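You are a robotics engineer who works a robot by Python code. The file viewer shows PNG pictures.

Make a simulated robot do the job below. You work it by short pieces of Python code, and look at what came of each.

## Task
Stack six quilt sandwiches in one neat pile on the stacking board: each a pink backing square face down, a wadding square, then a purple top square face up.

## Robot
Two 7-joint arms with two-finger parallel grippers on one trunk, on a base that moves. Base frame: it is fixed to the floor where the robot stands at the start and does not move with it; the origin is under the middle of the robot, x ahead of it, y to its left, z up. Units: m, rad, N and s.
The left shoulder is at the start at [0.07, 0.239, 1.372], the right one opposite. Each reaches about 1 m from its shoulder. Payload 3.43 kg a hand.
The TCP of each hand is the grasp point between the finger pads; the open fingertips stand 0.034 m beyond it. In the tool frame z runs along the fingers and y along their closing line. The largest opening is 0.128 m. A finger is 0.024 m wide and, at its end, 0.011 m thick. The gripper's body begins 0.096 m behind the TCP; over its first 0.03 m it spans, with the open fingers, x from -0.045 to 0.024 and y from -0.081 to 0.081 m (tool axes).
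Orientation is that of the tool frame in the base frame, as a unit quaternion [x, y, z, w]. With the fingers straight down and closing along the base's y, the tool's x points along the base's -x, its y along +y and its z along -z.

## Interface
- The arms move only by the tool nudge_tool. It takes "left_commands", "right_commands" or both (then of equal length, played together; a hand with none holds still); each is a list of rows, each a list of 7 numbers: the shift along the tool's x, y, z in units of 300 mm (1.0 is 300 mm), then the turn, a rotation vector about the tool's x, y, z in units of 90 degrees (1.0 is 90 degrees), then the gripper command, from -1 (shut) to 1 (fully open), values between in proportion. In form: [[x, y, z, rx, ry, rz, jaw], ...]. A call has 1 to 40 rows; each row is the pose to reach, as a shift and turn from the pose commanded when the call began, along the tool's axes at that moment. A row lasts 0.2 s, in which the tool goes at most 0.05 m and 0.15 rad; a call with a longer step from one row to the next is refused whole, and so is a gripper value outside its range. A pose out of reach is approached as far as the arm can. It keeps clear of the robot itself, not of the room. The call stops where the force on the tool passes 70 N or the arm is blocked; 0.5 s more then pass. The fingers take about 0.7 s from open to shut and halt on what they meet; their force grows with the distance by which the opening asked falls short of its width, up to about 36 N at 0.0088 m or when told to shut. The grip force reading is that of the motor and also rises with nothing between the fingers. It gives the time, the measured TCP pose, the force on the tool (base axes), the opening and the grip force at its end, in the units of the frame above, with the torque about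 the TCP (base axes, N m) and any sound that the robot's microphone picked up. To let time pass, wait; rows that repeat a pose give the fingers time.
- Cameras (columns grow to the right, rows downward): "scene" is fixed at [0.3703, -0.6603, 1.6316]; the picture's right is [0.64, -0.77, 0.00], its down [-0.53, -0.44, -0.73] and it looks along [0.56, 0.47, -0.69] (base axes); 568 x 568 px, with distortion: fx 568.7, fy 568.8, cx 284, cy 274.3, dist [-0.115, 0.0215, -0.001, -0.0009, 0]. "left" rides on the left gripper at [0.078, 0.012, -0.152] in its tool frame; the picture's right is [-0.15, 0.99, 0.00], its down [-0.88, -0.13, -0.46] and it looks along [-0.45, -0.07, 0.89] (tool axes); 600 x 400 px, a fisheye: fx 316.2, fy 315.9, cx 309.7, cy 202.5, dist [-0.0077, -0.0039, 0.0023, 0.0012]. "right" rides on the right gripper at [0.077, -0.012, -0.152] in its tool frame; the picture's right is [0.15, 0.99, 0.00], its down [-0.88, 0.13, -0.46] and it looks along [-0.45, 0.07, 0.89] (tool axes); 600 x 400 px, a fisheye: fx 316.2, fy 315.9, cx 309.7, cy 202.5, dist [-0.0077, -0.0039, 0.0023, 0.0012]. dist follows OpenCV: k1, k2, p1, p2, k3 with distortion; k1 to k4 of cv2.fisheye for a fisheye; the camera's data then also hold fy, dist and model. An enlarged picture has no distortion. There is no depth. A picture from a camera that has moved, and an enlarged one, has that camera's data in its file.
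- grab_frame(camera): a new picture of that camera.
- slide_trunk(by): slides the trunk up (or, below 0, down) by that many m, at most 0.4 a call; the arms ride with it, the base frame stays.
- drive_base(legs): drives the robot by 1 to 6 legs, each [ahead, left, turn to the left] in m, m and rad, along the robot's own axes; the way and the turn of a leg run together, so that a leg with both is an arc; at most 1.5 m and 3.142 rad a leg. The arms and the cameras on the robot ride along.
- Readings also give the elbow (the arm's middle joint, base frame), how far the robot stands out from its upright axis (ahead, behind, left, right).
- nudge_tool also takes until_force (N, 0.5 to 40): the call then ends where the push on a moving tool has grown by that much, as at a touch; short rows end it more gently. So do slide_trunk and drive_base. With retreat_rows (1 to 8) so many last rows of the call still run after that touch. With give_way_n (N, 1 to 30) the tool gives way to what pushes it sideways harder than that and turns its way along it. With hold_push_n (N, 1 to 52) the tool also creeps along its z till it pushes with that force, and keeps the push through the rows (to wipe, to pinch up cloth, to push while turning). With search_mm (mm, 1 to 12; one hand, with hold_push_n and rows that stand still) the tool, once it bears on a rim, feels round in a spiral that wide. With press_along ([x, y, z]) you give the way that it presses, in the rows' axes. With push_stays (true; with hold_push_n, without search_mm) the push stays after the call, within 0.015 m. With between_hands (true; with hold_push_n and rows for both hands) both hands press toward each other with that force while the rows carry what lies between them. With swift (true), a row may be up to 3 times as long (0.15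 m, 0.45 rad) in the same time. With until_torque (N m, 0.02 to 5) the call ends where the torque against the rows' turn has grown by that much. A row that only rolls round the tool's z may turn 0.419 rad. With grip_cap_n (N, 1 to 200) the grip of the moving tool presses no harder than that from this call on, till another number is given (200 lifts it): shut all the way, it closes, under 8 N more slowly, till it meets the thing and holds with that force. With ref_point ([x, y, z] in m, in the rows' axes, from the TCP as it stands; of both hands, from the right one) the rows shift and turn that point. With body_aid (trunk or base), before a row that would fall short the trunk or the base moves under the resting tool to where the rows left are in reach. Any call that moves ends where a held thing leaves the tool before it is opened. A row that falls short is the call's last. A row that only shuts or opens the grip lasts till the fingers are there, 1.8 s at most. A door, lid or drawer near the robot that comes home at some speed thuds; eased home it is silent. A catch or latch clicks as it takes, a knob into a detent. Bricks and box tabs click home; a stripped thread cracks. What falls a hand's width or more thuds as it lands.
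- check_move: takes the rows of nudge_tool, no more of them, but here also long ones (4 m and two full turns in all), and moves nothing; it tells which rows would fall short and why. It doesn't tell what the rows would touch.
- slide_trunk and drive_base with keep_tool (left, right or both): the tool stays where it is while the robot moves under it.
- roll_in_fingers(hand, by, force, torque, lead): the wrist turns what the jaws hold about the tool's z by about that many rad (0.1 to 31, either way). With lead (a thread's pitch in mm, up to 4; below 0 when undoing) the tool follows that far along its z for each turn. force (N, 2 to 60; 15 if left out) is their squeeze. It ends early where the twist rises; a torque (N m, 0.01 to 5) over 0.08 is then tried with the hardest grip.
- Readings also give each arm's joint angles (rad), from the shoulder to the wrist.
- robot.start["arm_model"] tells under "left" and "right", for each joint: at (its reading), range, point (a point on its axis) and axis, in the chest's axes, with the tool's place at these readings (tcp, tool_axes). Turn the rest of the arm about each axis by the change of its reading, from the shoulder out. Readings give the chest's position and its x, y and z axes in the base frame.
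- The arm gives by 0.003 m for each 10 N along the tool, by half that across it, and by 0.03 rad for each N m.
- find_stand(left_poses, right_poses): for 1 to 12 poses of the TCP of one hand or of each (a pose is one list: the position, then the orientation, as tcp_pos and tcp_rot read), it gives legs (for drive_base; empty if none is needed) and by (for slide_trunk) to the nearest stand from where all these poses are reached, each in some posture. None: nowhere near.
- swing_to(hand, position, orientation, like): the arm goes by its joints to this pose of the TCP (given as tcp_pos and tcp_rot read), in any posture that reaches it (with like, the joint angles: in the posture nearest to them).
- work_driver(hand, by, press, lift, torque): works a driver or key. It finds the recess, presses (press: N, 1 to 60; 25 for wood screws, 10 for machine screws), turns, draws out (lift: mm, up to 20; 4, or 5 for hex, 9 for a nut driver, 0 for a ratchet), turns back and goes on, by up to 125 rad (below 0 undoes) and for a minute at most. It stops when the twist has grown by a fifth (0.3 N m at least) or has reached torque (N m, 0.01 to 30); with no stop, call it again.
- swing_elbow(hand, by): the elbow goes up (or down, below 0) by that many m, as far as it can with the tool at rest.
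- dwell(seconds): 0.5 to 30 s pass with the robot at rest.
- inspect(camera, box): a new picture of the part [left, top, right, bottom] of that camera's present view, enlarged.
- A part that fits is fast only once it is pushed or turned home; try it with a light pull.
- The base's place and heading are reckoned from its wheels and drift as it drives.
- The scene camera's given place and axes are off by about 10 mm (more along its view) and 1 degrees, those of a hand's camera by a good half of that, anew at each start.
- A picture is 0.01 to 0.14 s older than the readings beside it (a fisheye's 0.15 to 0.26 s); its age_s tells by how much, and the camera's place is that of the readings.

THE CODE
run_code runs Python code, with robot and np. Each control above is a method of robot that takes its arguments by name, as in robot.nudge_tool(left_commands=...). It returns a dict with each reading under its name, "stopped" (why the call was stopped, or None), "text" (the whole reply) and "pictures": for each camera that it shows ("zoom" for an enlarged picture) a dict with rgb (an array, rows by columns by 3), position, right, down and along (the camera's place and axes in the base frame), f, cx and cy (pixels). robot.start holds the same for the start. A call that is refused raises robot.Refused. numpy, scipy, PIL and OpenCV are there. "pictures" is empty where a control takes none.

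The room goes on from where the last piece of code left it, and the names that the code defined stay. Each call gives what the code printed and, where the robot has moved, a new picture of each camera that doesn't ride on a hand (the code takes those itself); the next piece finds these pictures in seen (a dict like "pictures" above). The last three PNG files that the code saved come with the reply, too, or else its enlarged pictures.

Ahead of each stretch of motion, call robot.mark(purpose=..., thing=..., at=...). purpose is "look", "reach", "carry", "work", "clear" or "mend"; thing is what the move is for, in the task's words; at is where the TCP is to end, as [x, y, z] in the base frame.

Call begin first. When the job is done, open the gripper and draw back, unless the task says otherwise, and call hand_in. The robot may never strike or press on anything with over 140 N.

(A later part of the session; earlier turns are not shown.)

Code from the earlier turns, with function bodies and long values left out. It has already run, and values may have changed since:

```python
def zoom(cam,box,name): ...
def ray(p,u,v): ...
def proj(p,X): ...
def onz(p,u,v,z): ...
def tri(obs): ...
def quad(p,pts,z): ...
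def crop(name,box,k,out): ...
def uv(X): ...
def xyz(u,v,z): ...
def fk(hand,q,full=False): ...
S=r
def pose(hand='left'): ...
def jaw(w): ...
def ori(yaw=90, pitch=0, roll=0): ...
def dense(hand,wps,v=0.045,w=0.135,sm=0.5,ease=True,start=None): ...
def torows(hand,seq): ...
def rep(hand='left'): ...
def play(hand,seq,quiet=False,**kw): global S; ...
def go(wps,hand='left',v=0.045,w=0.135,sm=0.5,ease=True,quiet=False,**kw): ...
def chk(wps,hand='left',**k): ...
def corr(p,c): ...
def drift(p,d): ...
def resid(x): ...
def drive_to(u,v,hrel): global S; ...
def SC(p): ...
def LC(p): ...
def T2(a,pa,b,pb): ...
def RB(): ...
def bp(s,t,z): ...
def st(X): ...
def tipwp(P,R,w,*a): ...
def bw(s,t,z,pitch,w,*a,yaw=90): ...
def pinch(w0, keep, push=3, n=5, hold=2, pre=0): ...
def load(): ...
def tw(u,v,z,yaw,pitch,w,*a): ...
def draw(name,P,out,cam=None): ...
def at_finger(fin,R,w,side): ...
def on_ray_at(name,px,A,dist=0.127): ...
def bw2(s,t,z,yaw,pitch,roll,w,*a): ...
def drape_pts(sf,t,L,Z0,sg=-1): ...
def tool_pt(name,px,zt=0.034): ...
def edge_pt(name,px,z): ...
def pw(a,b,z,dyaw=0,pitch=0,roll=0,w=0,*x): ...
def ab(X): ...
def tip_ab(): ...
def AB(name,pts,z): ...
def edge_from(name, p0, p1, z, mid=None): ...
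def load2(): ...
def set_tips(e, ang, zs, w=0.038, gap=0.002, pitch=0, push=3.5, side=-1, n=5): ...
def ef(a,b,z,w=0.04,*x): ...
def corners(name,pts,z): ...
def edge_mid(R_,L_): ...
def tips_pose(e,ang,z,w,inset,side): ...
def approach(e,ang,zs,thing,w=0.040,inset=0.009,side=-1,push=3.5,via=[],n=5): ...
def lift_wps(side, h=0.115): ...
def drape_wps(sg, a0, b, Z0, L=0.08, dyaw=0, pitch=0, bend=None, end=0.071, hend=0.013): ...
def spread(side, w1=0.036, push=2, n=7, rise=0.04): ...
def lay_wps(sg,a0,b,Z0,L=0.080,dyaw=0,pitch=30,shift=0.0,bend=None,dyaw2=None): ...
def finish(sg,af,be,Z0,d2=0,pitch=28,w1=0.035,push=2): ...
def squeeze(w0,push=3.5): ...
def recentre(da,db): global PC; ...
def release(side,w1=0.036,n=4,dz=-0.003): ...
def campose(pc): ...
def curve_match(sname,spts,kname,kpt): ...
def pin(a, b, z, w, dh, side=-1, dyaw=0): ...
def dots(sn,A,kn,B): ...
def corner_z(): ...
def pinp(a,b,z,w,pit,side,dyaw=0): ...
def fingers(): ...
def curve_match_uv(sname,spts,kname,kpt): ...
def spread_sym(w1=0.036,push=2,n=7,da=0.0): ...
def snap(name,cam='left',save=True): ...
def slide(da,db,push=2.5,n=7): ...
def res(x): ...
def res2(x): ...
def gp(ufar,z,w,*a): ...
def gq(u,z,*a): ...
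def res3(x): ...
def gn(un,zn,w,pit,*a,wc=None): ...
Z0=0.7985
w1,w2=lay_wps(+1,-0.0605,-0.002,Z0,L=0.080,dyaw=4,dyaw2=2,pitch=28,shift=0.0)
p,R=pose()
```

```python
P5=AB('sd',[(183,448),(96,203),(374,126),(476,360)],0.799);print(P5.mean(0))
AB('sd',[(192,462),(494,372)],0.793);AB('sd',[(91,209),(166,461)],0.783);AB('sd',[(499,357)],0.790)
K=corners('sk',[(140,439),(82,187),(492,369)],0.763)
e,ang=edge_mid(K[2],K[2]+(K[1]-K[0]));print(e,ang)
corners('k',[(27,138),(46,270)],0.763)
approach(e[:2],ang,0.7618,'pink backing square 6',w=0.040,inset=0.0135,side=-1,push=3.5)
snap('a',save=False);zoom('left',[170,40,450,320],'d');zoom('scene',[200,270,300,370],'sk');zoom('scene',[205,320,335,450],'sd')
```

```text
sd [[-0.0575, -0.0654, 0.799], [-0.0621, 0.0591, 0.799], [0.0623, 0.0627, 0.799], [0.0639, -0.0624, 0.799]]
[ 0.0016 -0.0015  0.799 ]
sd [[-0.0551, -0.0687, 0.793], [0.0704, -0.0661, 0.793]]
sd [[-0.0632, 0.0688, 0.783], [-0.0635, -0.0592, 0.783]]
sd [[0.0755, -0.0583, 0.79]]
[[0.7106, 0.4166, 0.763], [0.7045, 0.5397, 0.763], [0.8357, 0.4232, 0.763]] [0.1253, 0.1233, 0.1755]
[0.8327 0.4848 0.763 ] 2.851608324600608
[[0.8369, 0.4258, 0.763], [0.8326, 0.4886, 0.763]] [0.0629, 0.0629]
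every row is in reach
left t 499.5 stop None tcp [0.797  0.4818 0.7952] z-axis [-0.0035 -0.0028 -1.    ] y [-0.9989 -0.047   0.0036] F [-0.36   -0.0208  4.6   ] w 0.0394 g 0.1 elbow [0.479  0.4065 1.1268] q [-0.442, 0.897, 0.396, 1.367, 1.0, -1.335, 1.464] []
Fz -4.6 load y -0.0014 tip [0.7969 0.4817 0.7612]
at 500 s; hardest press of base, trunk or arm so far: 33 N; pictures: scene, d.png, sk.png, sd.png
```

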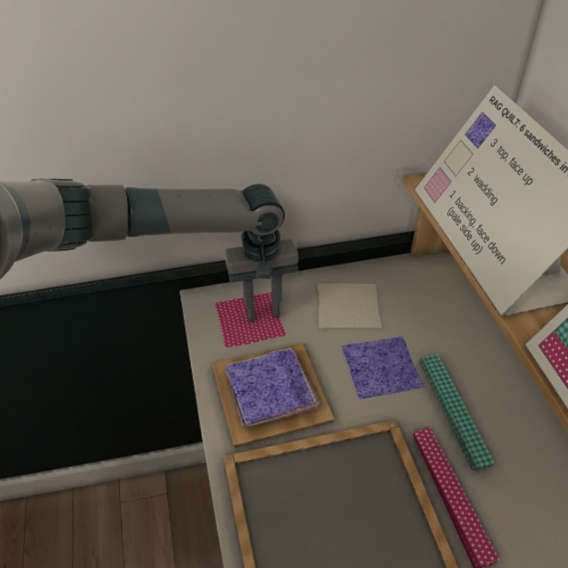

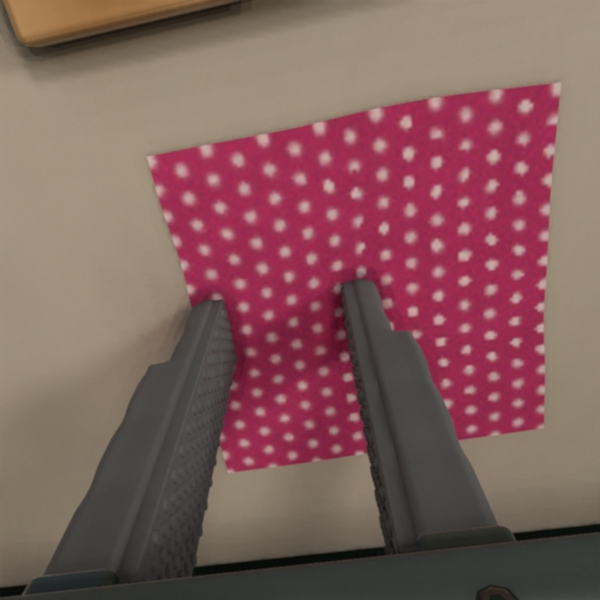

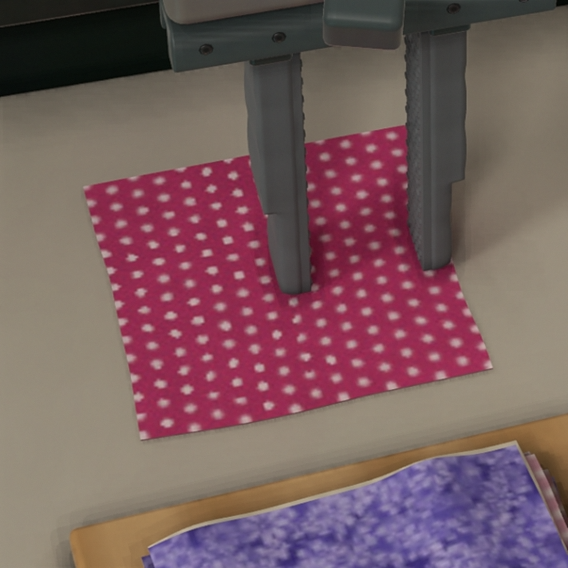

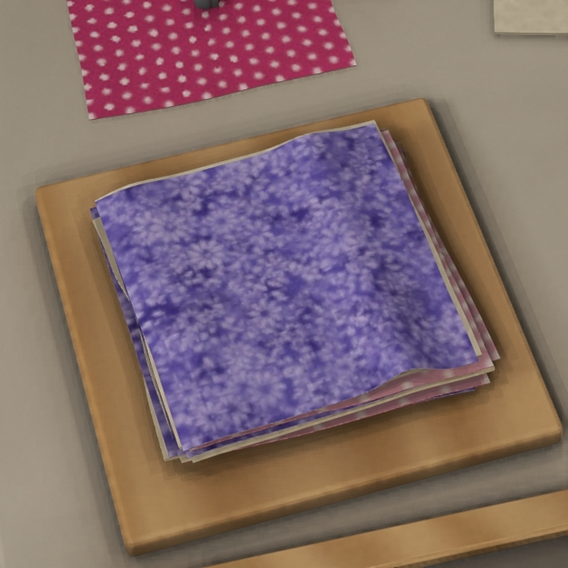

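```python
recentre(0.0045,-0.001)
squeeze(0.040,3.5);print(S['left_width'])
snap('a',save=False);zoom('left',[170,40,450,320],'d');zoom('scene',[200,270,300,370],'sk')
```

```text
[ 0.     -0.0046]
left t 501.7 stop None tcp [0.7975 0.4817 0.7951] z-axis [-0.0017 -0.0036 -1.    ] y [-0.999  -0.0443  0.0019] F [-0.3993 -0.3009  6.    ] w 0.0024 g 35.9 elbow [0.4816 0.406  1.1287] q [-0.442, 0.897, 0.398, 1.367, 1.0, -1.335, 1.463] []
Fz -6.0 load y 0.0018 tip [0.7975 0.4815 0.7611]
0.0024
at 502 s; hardest press of base, trunk or arm so far: 33 N; pictures: scene, d.png, sk.png
```

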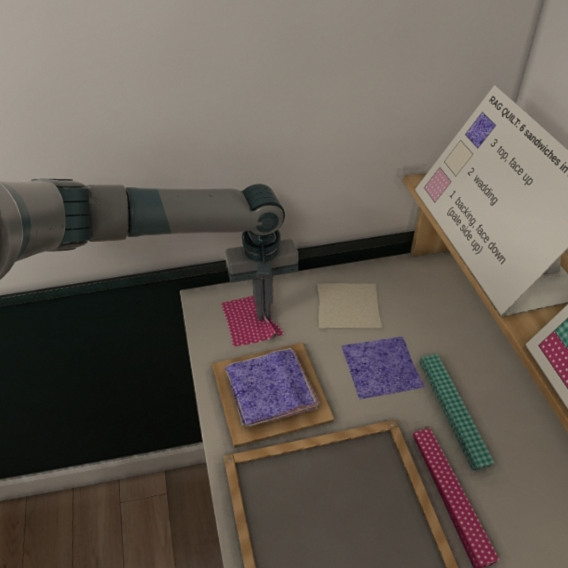

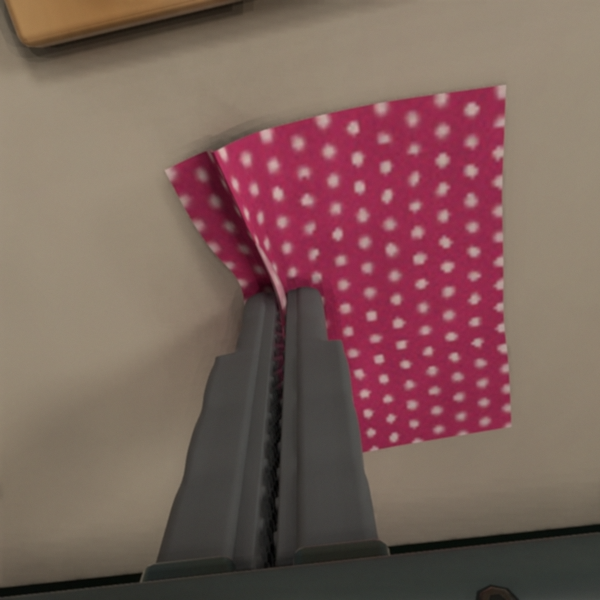

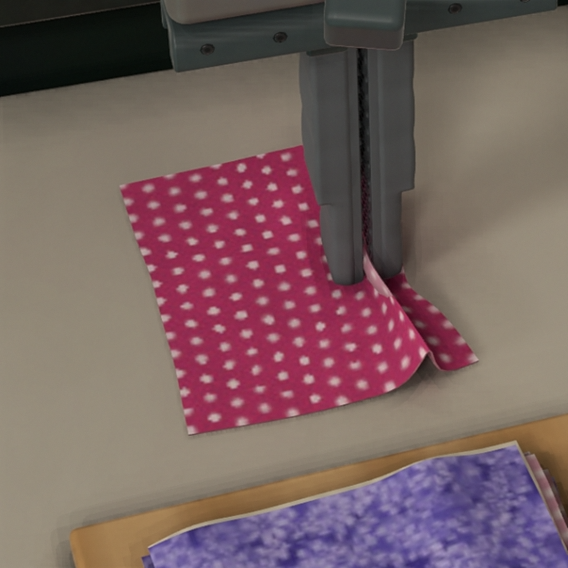

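```python
wps=lift_wps(-1,0.105)[:2]+[tw(0.777,0.483,0.870,91,0,0,0.028),tw(0.824,0.483,0.862,91,0,0,0.025)]
robot.mark(purpose='work',thing='pink backing square 6',at=list(tw(0.745,0.483,0.78,91,15,0)[0]))
go(wps,v=0.038)
snap('a',save=False);zoom('scene',[205,260,315,370],'sh');zoom('left',[220,40,400,220],'h')
```

```text
left t 504.0 stop None tcp [0.8233 0.4838 0.8921] z-axis [ 0.  0. -1.] y [-0.9998 -0.0219  0.    ] F [-0.8172 -1.2419 -0.4   ] w 0.0024 g 35.3 elbow [0.4892 0.4385 1.1744] q [-0.531, 1.014, 0.532, 1.513, 1.101, -1.478, 1.536] []
at 505 s; hardest press of base, trunk or arm so far: 33 N; pictures: scene, sh.png, h.png
```

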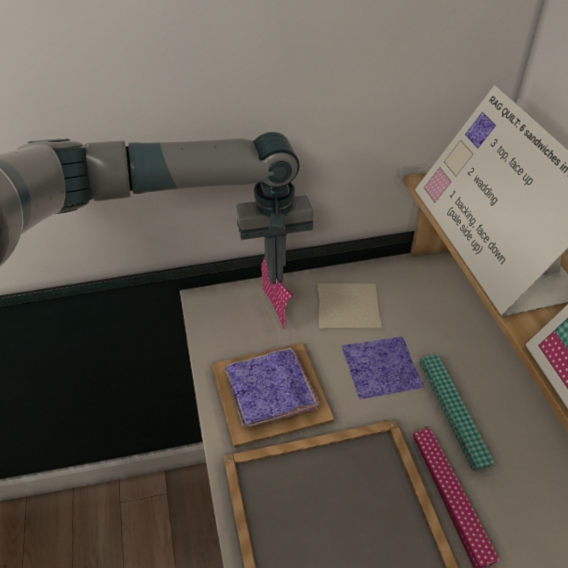

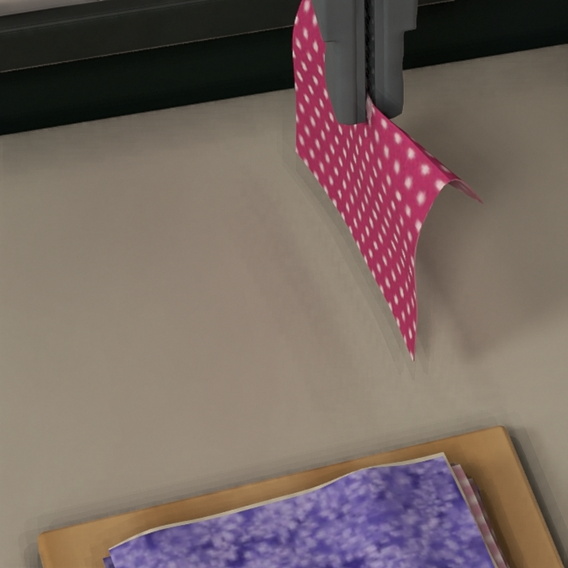

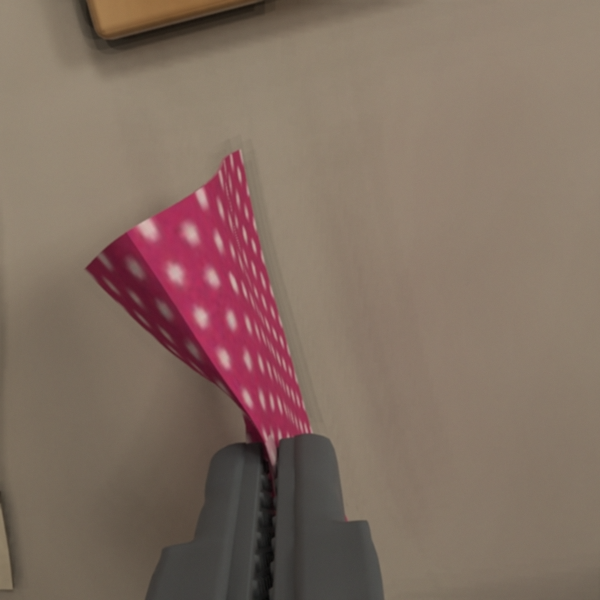

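```python
zp=0.762
wps=[tw(0.824,0.483,zp+0.083,91,0,0,0.015),tw(0.819,0.483,zp+0.074,91,0,0,0.012),tw(0.810,0.483,zp+0.063,91,0,0,0.015),
     tw(0.787,0.483,zp+0.045,91,5,0,0.028),tw(0.764,0.483,zp+0.028,91,13,0,0.028),tw(0.748,0.483,zp+0.015,91,20,0,0.02),
     tw(0.746,0.483,zp+0.014,91,20,0,0.004),tw(0.738,0.483,zp+0.022,91,20,0.040,0.004),tw(0.738,0.483,zp+0.042,91,12,0.038,0.015)]
go(wps,sm=0.3,quiet=True)
snap('a',save=False);zoom('scene',[195,265,305,375],'sk');zoom('left',[150,30,450,330],'d')
```

```text
at 508 s; hardest press of base, trunk or arm so far: 33 N; pictures: scene, sk.png, d.png
```

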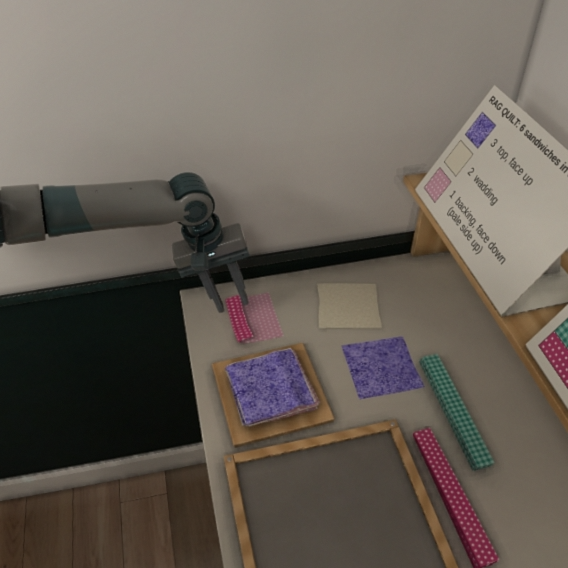

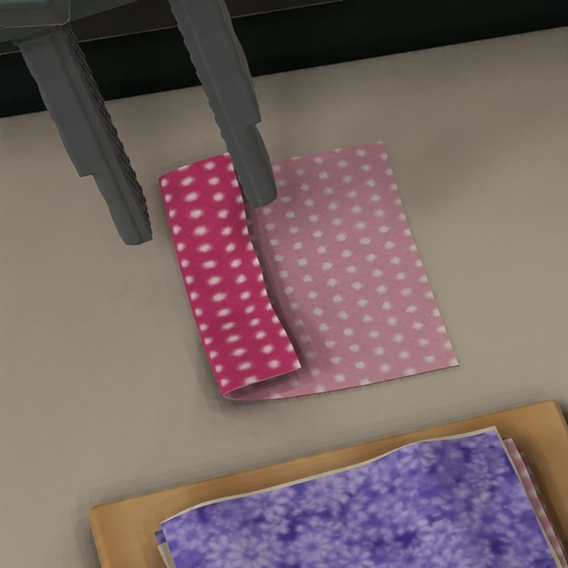

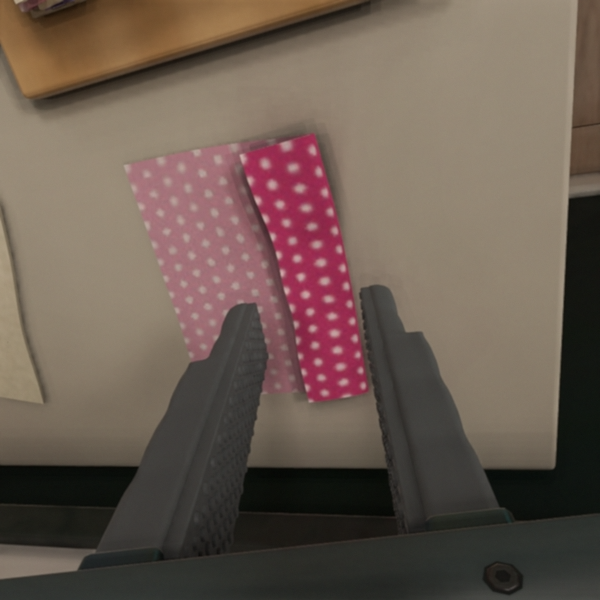

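```python
Q=corners('sk',[(459,365),(382,141)],0.763);Q1=corners('d',[(123,164)],0.763)
e,ang=edge_mid((Q[0]+Q1[0])/2,Q[1]);print(e,ang)
approach(e[:2],ang,0.7615,'pink backing square 6',w=0.038,inset=0.010,side=-1,push=3.5)
snap('a',save=False);zoom('left',[170,40,450,320],'d');zoom('scene',[195,265,305,375],'sk')
```

```text
[[0.8301, 0.4223, 0.763], [0.8229, 0.5476, 0.763]] [0.1256, 0.1256]
[[0.8307, 0.4205, 0.763]] [0.0]
[0.8266 0.4845 0.763 ] 3.3908044093482697
every row is in reach
left t 511.0 stop None tcp [0.7953 0.483  0.796 ] z-axis [ 0.0027  0.001  -1.    ] y [-0.9982 -0.0604 -0.0027] F [-0.662   0.8785  5.6   ] w 0.0385 g 0.0 elbow [0.4796 0.4099 1.1315] q [-0.459, 0.904, 0.396, 1.372, 1.009, -1.323, 1.487] []
Fz -5.6 load y 0.0108 tip [0.7954 0.483  0.762 ]
at 511 s; hardest press of base, trunk or arm so far: 33 N; pictures: scene, d.png, sk.png
```

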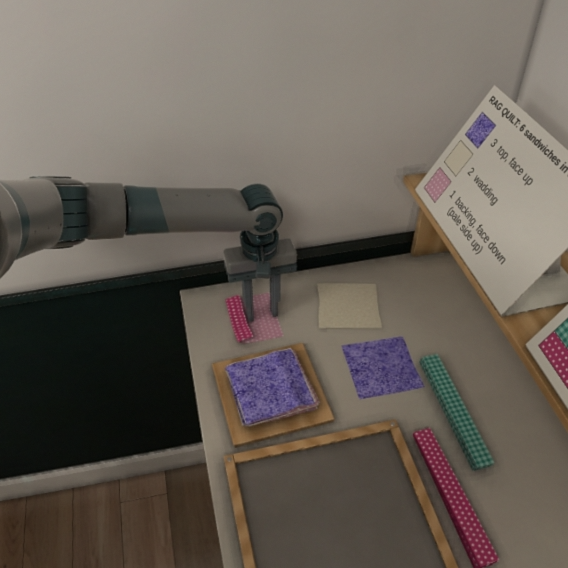

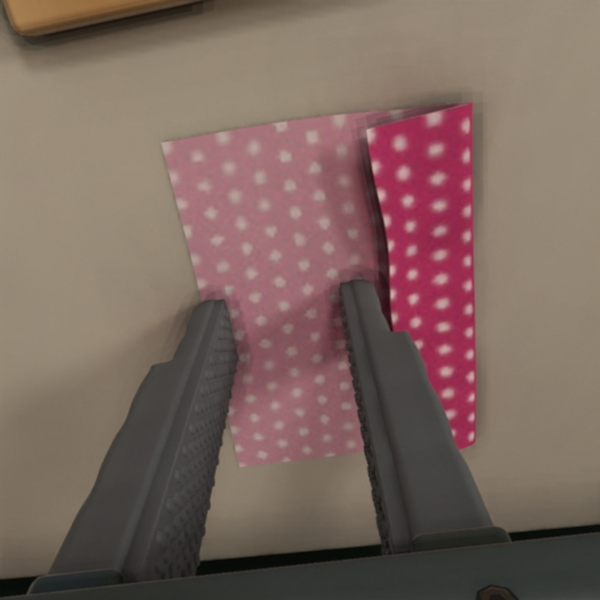

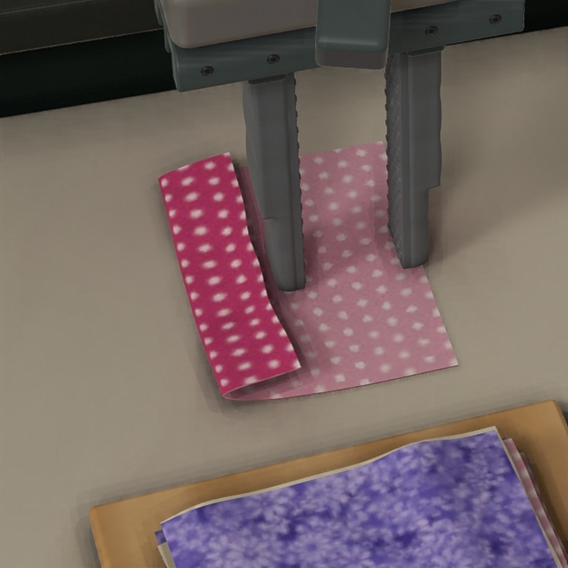

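```python
squeeze(0.038,3.5);print(S['left_width'])
snap('a',save=False);zoom('left',[170,40,450,320],'d');zoom('scene',[195,265,305,375],'sk')
```

```text
left t 513.0 stop None tcp [0.7957 0.483  0.7961] z-axis [-0.0063  0.0007 -1.    ] y [-0.998  -0.0621  0.0062] F [-1.7986 -0.6041  3.1   ] w 0.0023 g 35.6 elbow [0.4811 0.4091 1.1301] q [-0.454, 0.908, 0.393, 1.368, 1.011, -1.328, 1.487] []
Fz -3.1 load y -0.0059 tip [0.7955 0.4831 0.7621]
0.0023
at 513 s; hardest press of base, trunk or arm so far: 33 N; pictures: scene, d.png, sk.png
```

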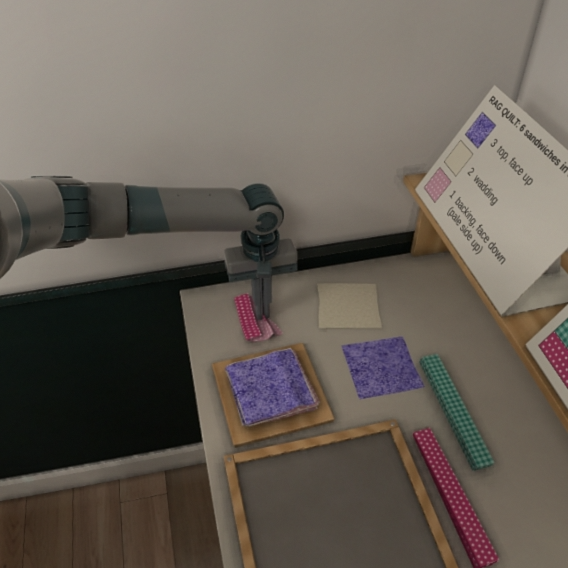

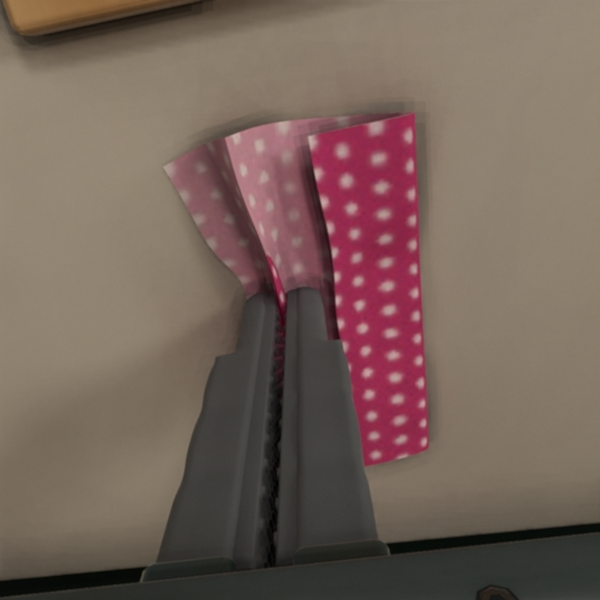

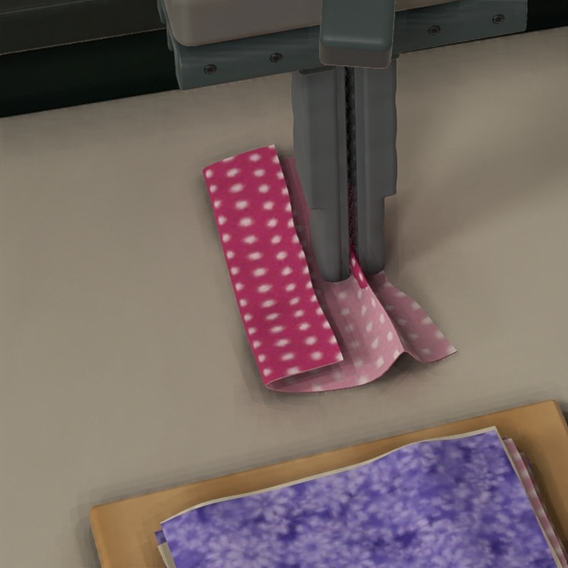

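```python
Z0=0.7995
wps=lift_wps(-1,0.140)+[pw(-0.050,0,Z0+0.10,0)]
robot.mark(purpose='carry',thing='pink backing square 6',at=list(pw(0.02,0,Z0,0)[0]))
chk(wps,v=0.038);go(wps,v=0.038)
snap('a',save=False);zoom('scene',[200,330,300,430],'sh');zoom('left',[240,40,400,200],'h');print(tip_ab())
```

```text
every row is in reach
left t 516.2 stop None tcp [0.7285 0.2834 0.9301] z-axis [ 0.0008  0.0018 -1.    ] y [-0.9939 -0.1103 -0.001 ] F [-0.3391 -0.3808  0.3   ] w 0.0023 g 35.7 elbow [0.4138 0.4125 1.1411] q [-0.675, 0.848, 0.527, 2.244, 0.97, -1.698, 2.157] []
[-0.0513  0.0003  0.8961]
at 516 s; hardest press of base, trunk or arm so far: 33 N; pictures: scene, sh.png, h.png
```

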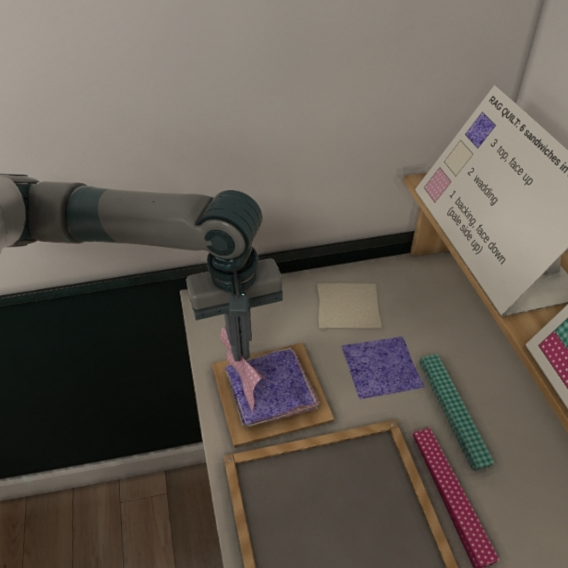

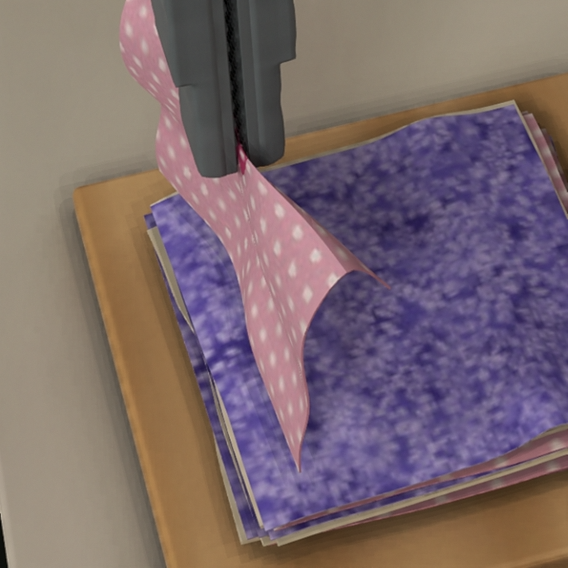

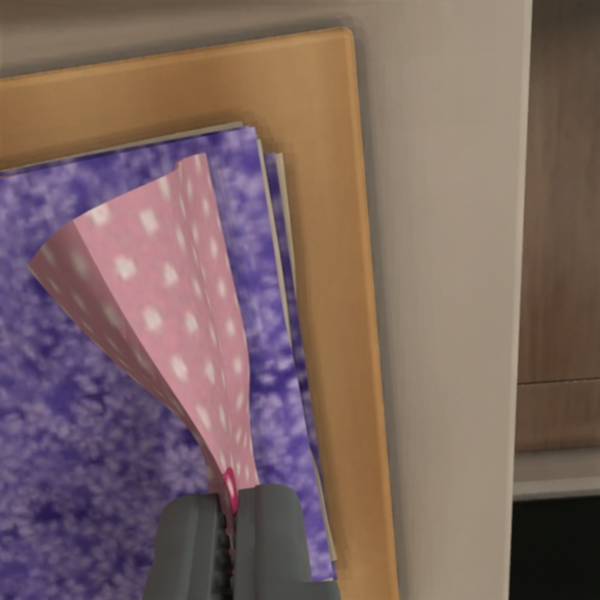

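```python
print(ab(st(T2('sh',(299,474),'h',(205,154)))))
for z in (0.817,0.821): AB('sh',[(262,375),(243,300),(228,250),(158,166)],z)
```

```text
[0.737  0.2206 0.8202] [0.0007, 0.0007]
[-0.0498 -0.0632  0.8202]
sh [[-0.0515, -0.0245, 0.817], [-0.0501, 0.0037, 0.817], [-0.0498, 0.0234, 0.817], [-0.0629, 0.0621, 0.817]]
sh [[-0.0521, -0.0272, 0.821], [-0.0506, 0.0009, 0.821], [-0.0503, 0.0205, 0.821], [-0.0633, 0.059, 0.821]]
at 516 s; hardest press of base, trunk or arm so far: 33 N; pictures: none, as the robot has not moved
```

```python
w1,w2=lay_wps(+1,-0.0575,0.001,Z0,L=0.078,dyaw=-4,dyaw2=0,pitch=28,shift=-0.001)
go(w1,sm=0.35)
snap('a',save=False);zoom('scene',[205,320,335,450],'sd');zoom('left',[170,0,490,320],'d');print(tip_ab())
```

```text
left t 518.9 stop None tcp [0.7743 0.2893 0.8525] z-axis [ 0.4691  0.0472 -0.8819] y [-0.8772 -0.0908 -0.4715] F [ 0.2986  0.6007 -0.5   ] w 0.0023 g 35.7 elbow [0.3319 0.3417 1.0844] q [-0.716, 0.562, 0.45, 2.152, 0.518, -1.114, 1.969] []
[0.0108 0.0009 0.8225]
at 519 s; hardest press of base, trunk or arm so far: 33 N; pictures: scene, sd.png, d.png
```

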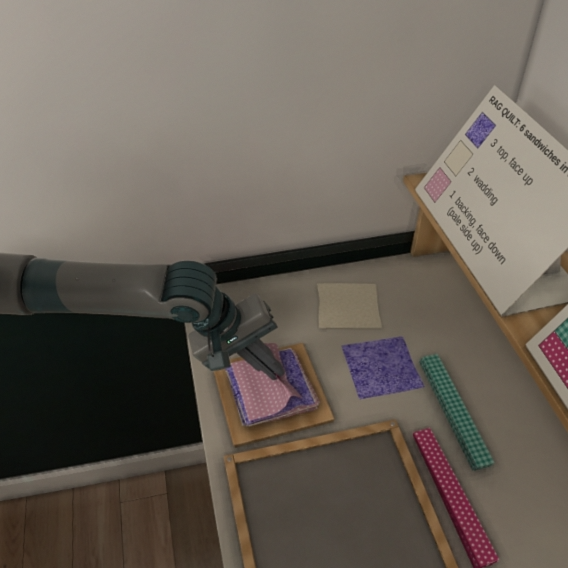

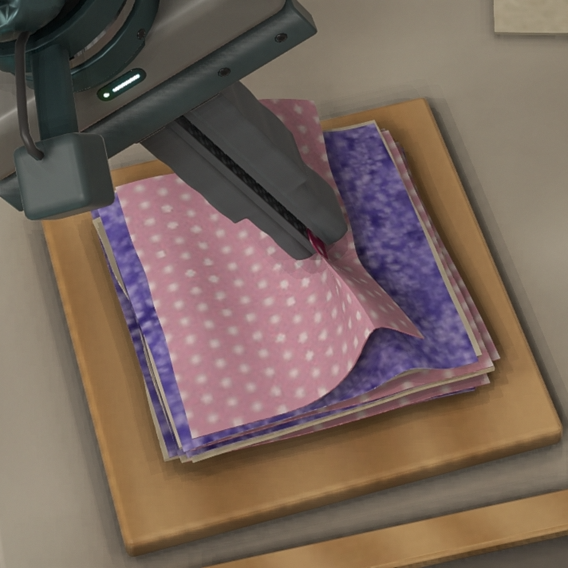

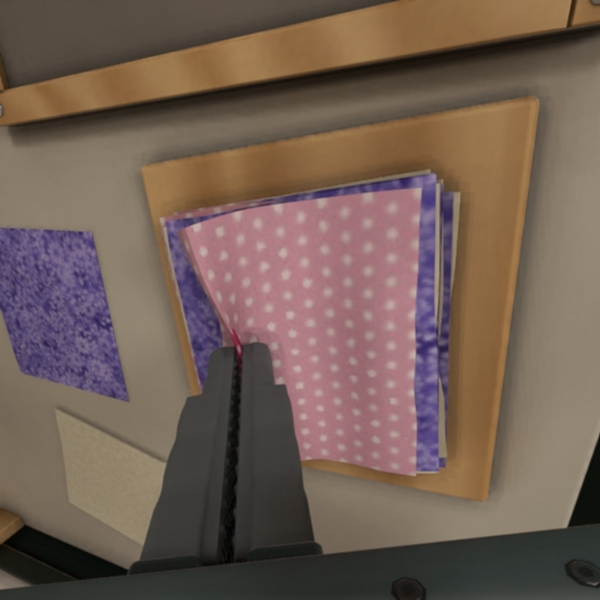

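```python
AB('sd',[(192,438),(115,188)],0.80);AB('d',[(420,188),(415,475)],0.80)
finish(+1,0.0185,0.001,0.799,d2=0)
```

```text
sd [[-0.0577, -0.0618, 0.8], [-0.0573, 0.0645, 0.8]]
d [[-0.058, -0.061, 0.8], [-0.0575, 0.0661, 0.8]]
Fz -2.8 load y -0.0107 tip [0.7987 0.2921 0.7972]
[0.0193 0.0012 0.7972]
at 522 s; hardest press of base, trunk or arm so far: 33 N; pictures: scene, sfa.png
```

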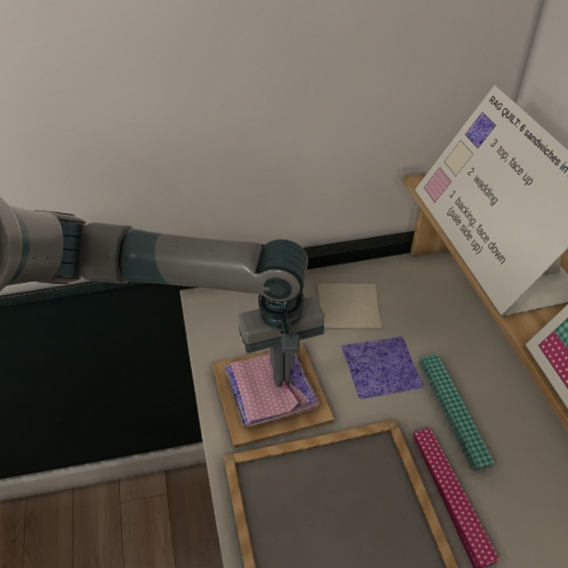

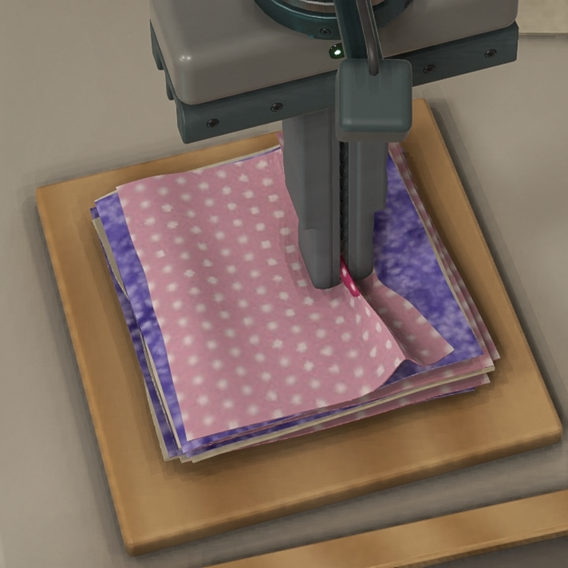

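```python
zoom('scene',[300,260,400,360],'sw')
spread(+1,0.037)
p,R=pose()
robot.mark(purpose='clear',thing='pink backing square 6',at=list(p+[0,0,0.035]))
go([(p+[0,0,0.035],R,0.040,0.025)],sm=0.3,quiet=True)
snap('a',save=False);zoom('scene',[205,320,335,450],'sd')
```

```text
Fz -1.4 load y 0.0285 tip [0.8149 0.2936 0.7961]
at 525 s; hardest press of base, trunk or arm so far: 33 N; pictures: scene, sw.png, sd.png
```

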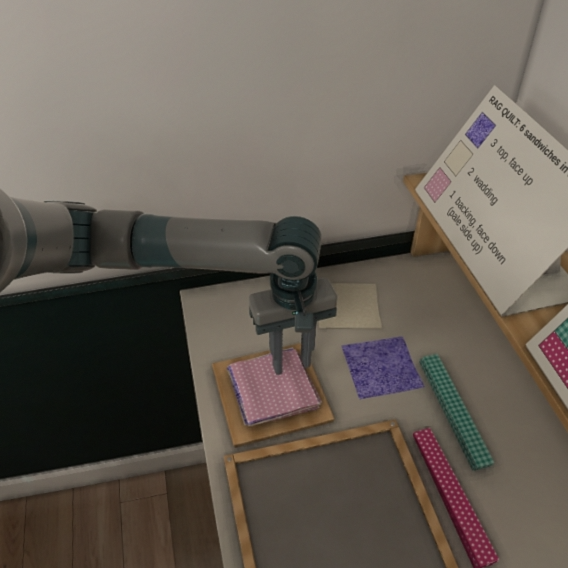

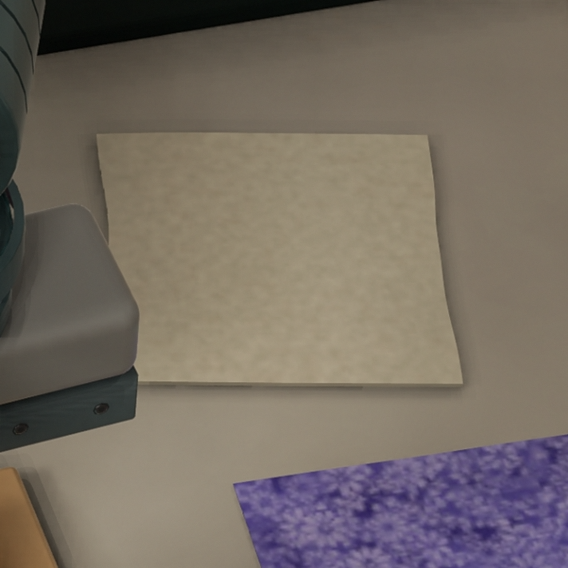

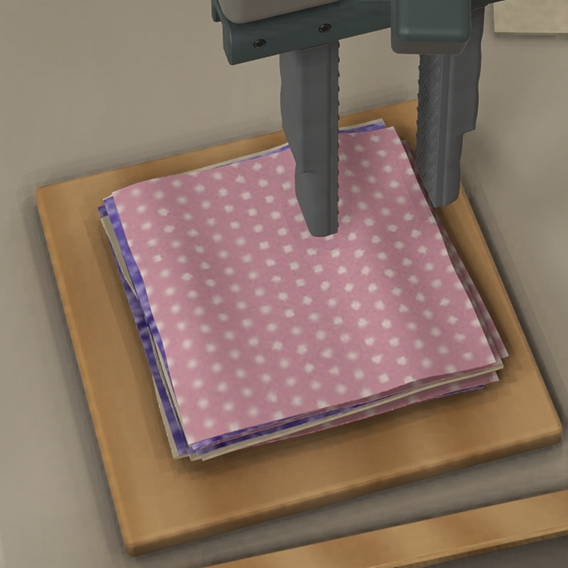

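```python
P6=AB('sd',[(190,443),(112,191),(392,126),(497,362)],0.80);print(P6.mean(0))
AB('sd',[(202,460),(503,369)],0.793);AB('sd',[(98,207),(175,459)],0.783);AB('sd',[(508,355)],0.790)
Wc=corners('sw',[(106,381),(97,134),(462,383),(428,135)],0.765)
e,ang=edge_mid(Wc[0],Wc[1]);print(e,ang)
approach(e[:2],ang,0.7635,'wadding square 6',w=0.044,inset=0.014,side=+1,push=3)
snap('a',save=False);zoom('left',[170,40,450,320],'d');zoom('scene',[290,260,390,360],'sw');zoom('scene',[205,320,335,450],'sd')
```

```text
sd [[-0.059, -0.0637, 0.8], [-0.0588, 0.0634, 0.8], [0.065, 0.0606, 0.8], [0.0667, -0.0654, 0.8]]
[ 0.0035 -0.0013  0.8   ]
sd [[-0.0557, -0.068, 0.793], [0.0698, -0.0649, 0.793]]
sd [[-0.0646, 0.0699, 0.783], [-0.0644, -0.0584, 0.783]]
sd [[0.0748, -0.0575, 0.79]]
[[0.903, 0.4285, 0.765], [0.9301, 0.551, 0.765], [1.027, 0.4023, 0.765], [1.0547, 0.5251, 0.765]] [0.1799, 0.1255, 0.1775, 0.1259]
[0.9165 0.4897 0.765 ] -12.487668077871039
every row is in reach
left t 529.4 stop None tcp [0.9504 0.4827 0.7982] z-axis [ 0.0028  0.0006 -1.    ] y [-0.9767  0.2147 -0.0026] F [ 0.1018 -0.7998  3.9   ] w 0.043 g 0.1 elbow [0.6442 0.365  1.1312] q [0.22, 0.932, -0.012, 0.853, 0.941, -1.339, 1.054] []
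Fz -3.9 load y -0.0051 tip [0.9505 0.4827 0.7642]
at 529 s; hardest press of base, trunk or arm so far: 33 N; pictures: scene, d.png, sw.png, sd.png
```

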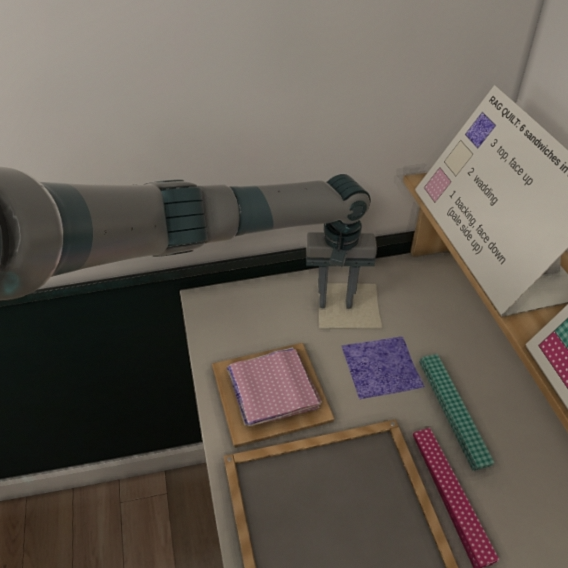

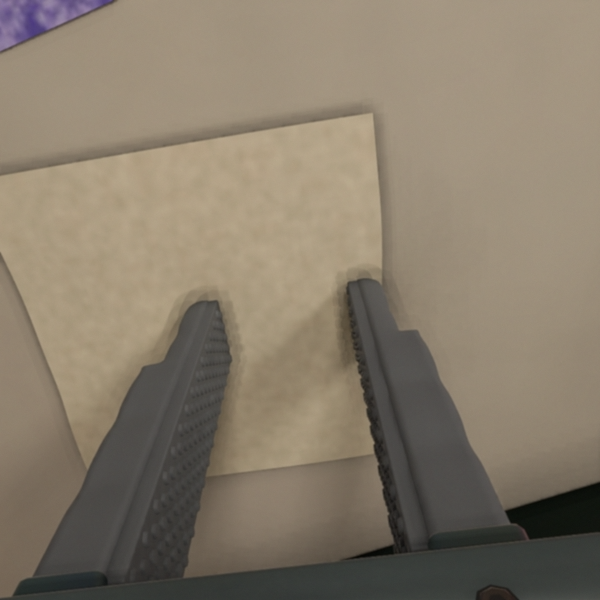

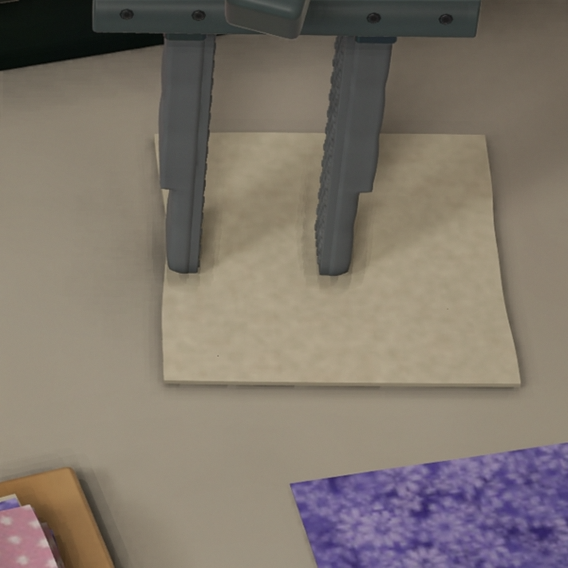

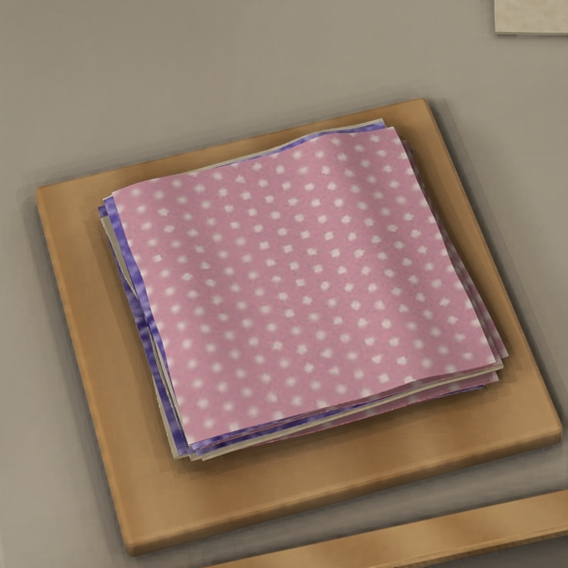

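```python
recentre(0.004,0.0)
squeeze(0.044,3);print(S['left_width'])
snap('a',save=False);zoom('left',[170,40,450,320],'d');zoom('scene',[290,260,390,360],'sw')
```

```text
[ 0.004  -0.0046]
left t 536.2 stop None tcp [0.9501 0.4824 0.7983] z-axis [-0.0011 -0.0017 -1.    ] y [-0.9763  0.2165  0.0007] F [-0.279  -0.4606  1.6   ] w 0.0036 g 37.1 elbow [0.6411 0.3642 1.1296] q [0.222, 0.93, -0.012, 0.85, 0.939, -1.342, 1.051] []
Fz -1.6 load y -0.0268 tip [0.9501 0.4824 0.7643]
0.0036
at 536 s; hardest press of base, trunk or arm so far: 33 N; pictures: scene, d.png, sw.png
```

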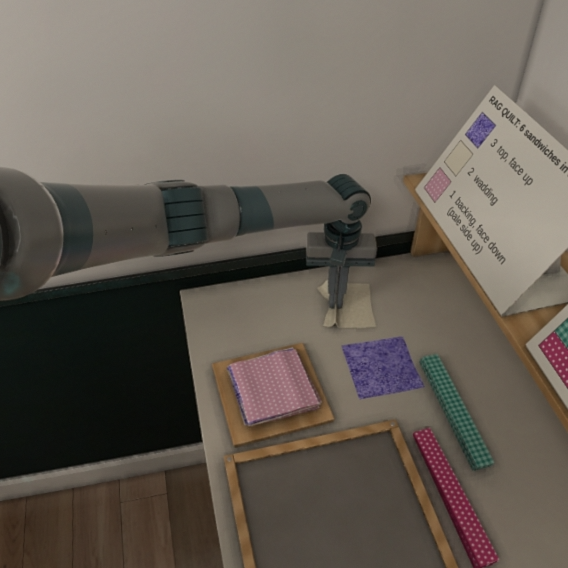

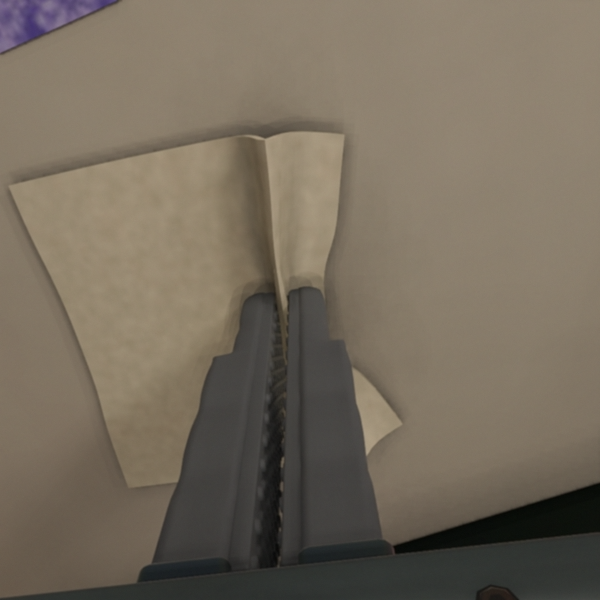

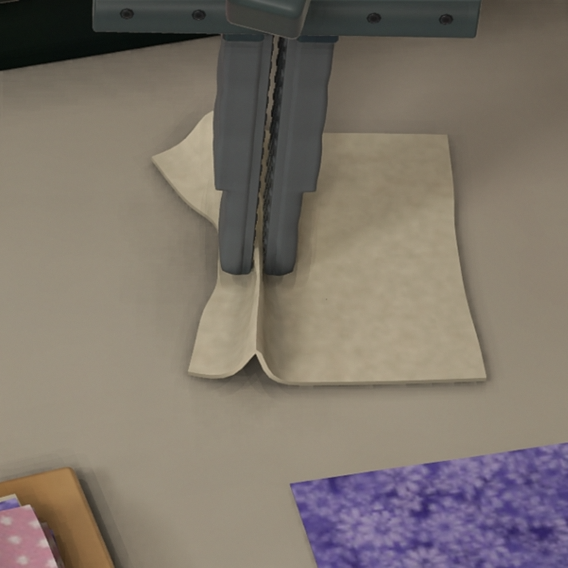

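```python
Z0=0.8005
l=lift_wps(+1,0.14);p,R=pose();tip=p+R.apply([0,0,0.034]);y=-R.apply([0,1,0]);y[2]=0
wps=[l[0],tipwp(tip+y*0.022+[0,0,0.085],R,0,0.026),tipwp(tip+y*0.012+[0,0,0.138],R,0,0.03),pw(0.050,0,Z0+0.10,0)]
robot.mark(purpose='carry',thing='wadding square 6',at=list(pw(-0.012,0,Z0+0.02,0,-28)[0]))
chk(wps,v=0.038);go(wps,v=0.038)
snap('a',save=False);zoom('scene',[260,305,360,405],'sh');zoom('left',[230,40,390,200],'h');print(tip_ab())
```

```text
every row is in reach
left t 539.5 stop None tcp [0.8347 0.2923 0.9288] z-axis [ 0.0045  0.0002 -1.    ] y [-0.9947 -0.1032 -0.0045] F [0.5394 0.2812 0.4   ] w 0.0036 g 36.6 elbow [0.5169 0.4053 1.1287] q [-0.325, 0.93, 0.316, 1.984, 0.979, -1.733, 2.096] []
[ 0.0513 -0.0025  0.8948]
at 540 s; hardest press of base, trunk or arm so far: 33 N; pictures: scene, sh.png, h.png
```

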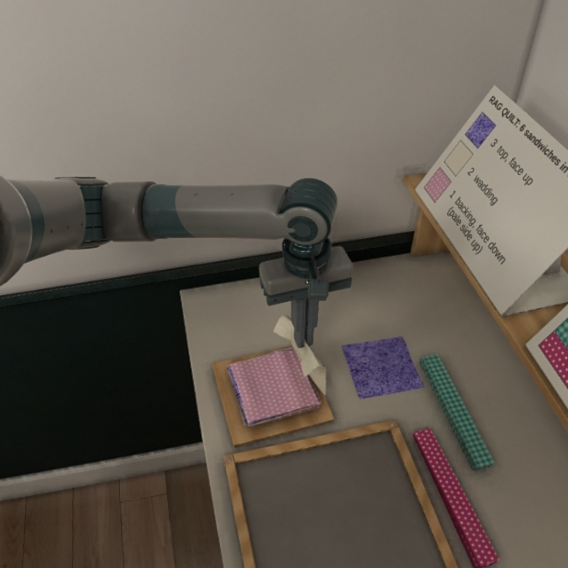

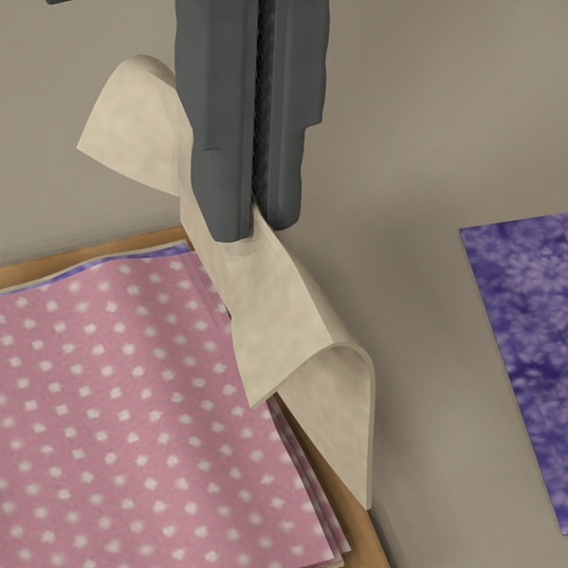

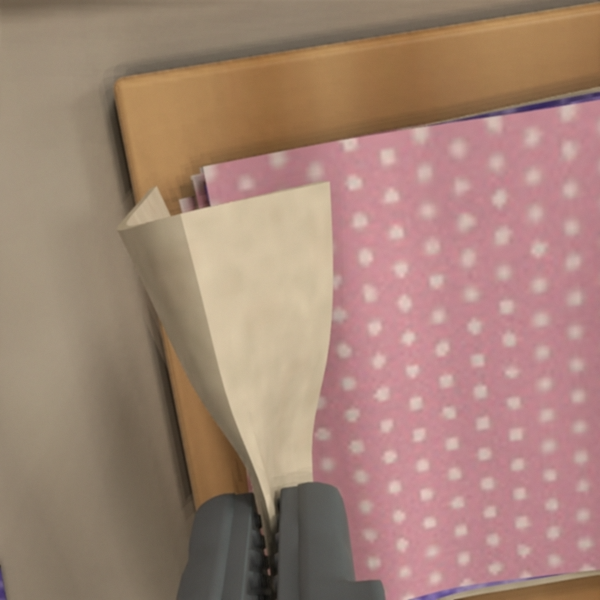

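```python
print(ab(st(T2('sh',(369,509),'h',(155,187)))))
for z in (0.813,0.817): AB('sh',[(320,450),(276,393),(225,300),(181,221)],z)
```

```text
[0.8639 0.2364 0.8148] [0.0002, 0.0002]
[ 0.0741 -0.0612  0.8148]
sh [[0.0682, -0.0353, 0.813], [0.0624, -0.011, 0.813], [0.0591, 0.0284, 0.813], [0.0558, 0.0635, 0.813]]
sh [[0.067, -0.038, 0.817], [0.0613, -0.0138, 0.817], [0.058, 0.0254, 0.817], [0.0548, 0.0604, 0.817]]
at 540 s; hardest press of base, trunk or arm so far: 33 N; pictures: none, as the robot has not moved
```

```python
b_=-0.001
wps=[pw(0.043,b_,Z0+0.084,-6,0,0,0,0.012),pw(0.042,b_,Z0+0.073,-6,0,0,0,0.011),pw(0.036,b_,Z0+0.061,-5,0,0,0,0.014),
     pw(0.021,b_,Z0+0.045,-4,-8),pw(0.004,b_,Z0+0.031,-2,-19),pw(-0.009,b_,Z0+0.021,-1,-28)]
chk(wps);go(wps,sm=0.35)
snap('a',save=False);zoom('scene',[205,320,335,450],'sd');zoom('left',[150,0,470,320],'d');print(tip_ab())
```

```text
every row is in reach
left t 543.1 stop None tcp [0.7887 0.2918 0.8537] z-axis [-0.4639 -0.0451 -0.8847] y [-0.8812 -0.0795  0.4661] F [-0.3982 -0.8009 -0.2   ] w 0.0036 g 35.8 elbow [0.5827 0.4012 1.1523] q [-0.066, 1.038, -0.185, 1.609, 1.25, -1.791, 2.061] []
[-0.0105  0.0022  0.8236]
at 543 s; hardest press of base, trunk or arm so far: 33 N; pictures: scene, sd.png, d.png
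```

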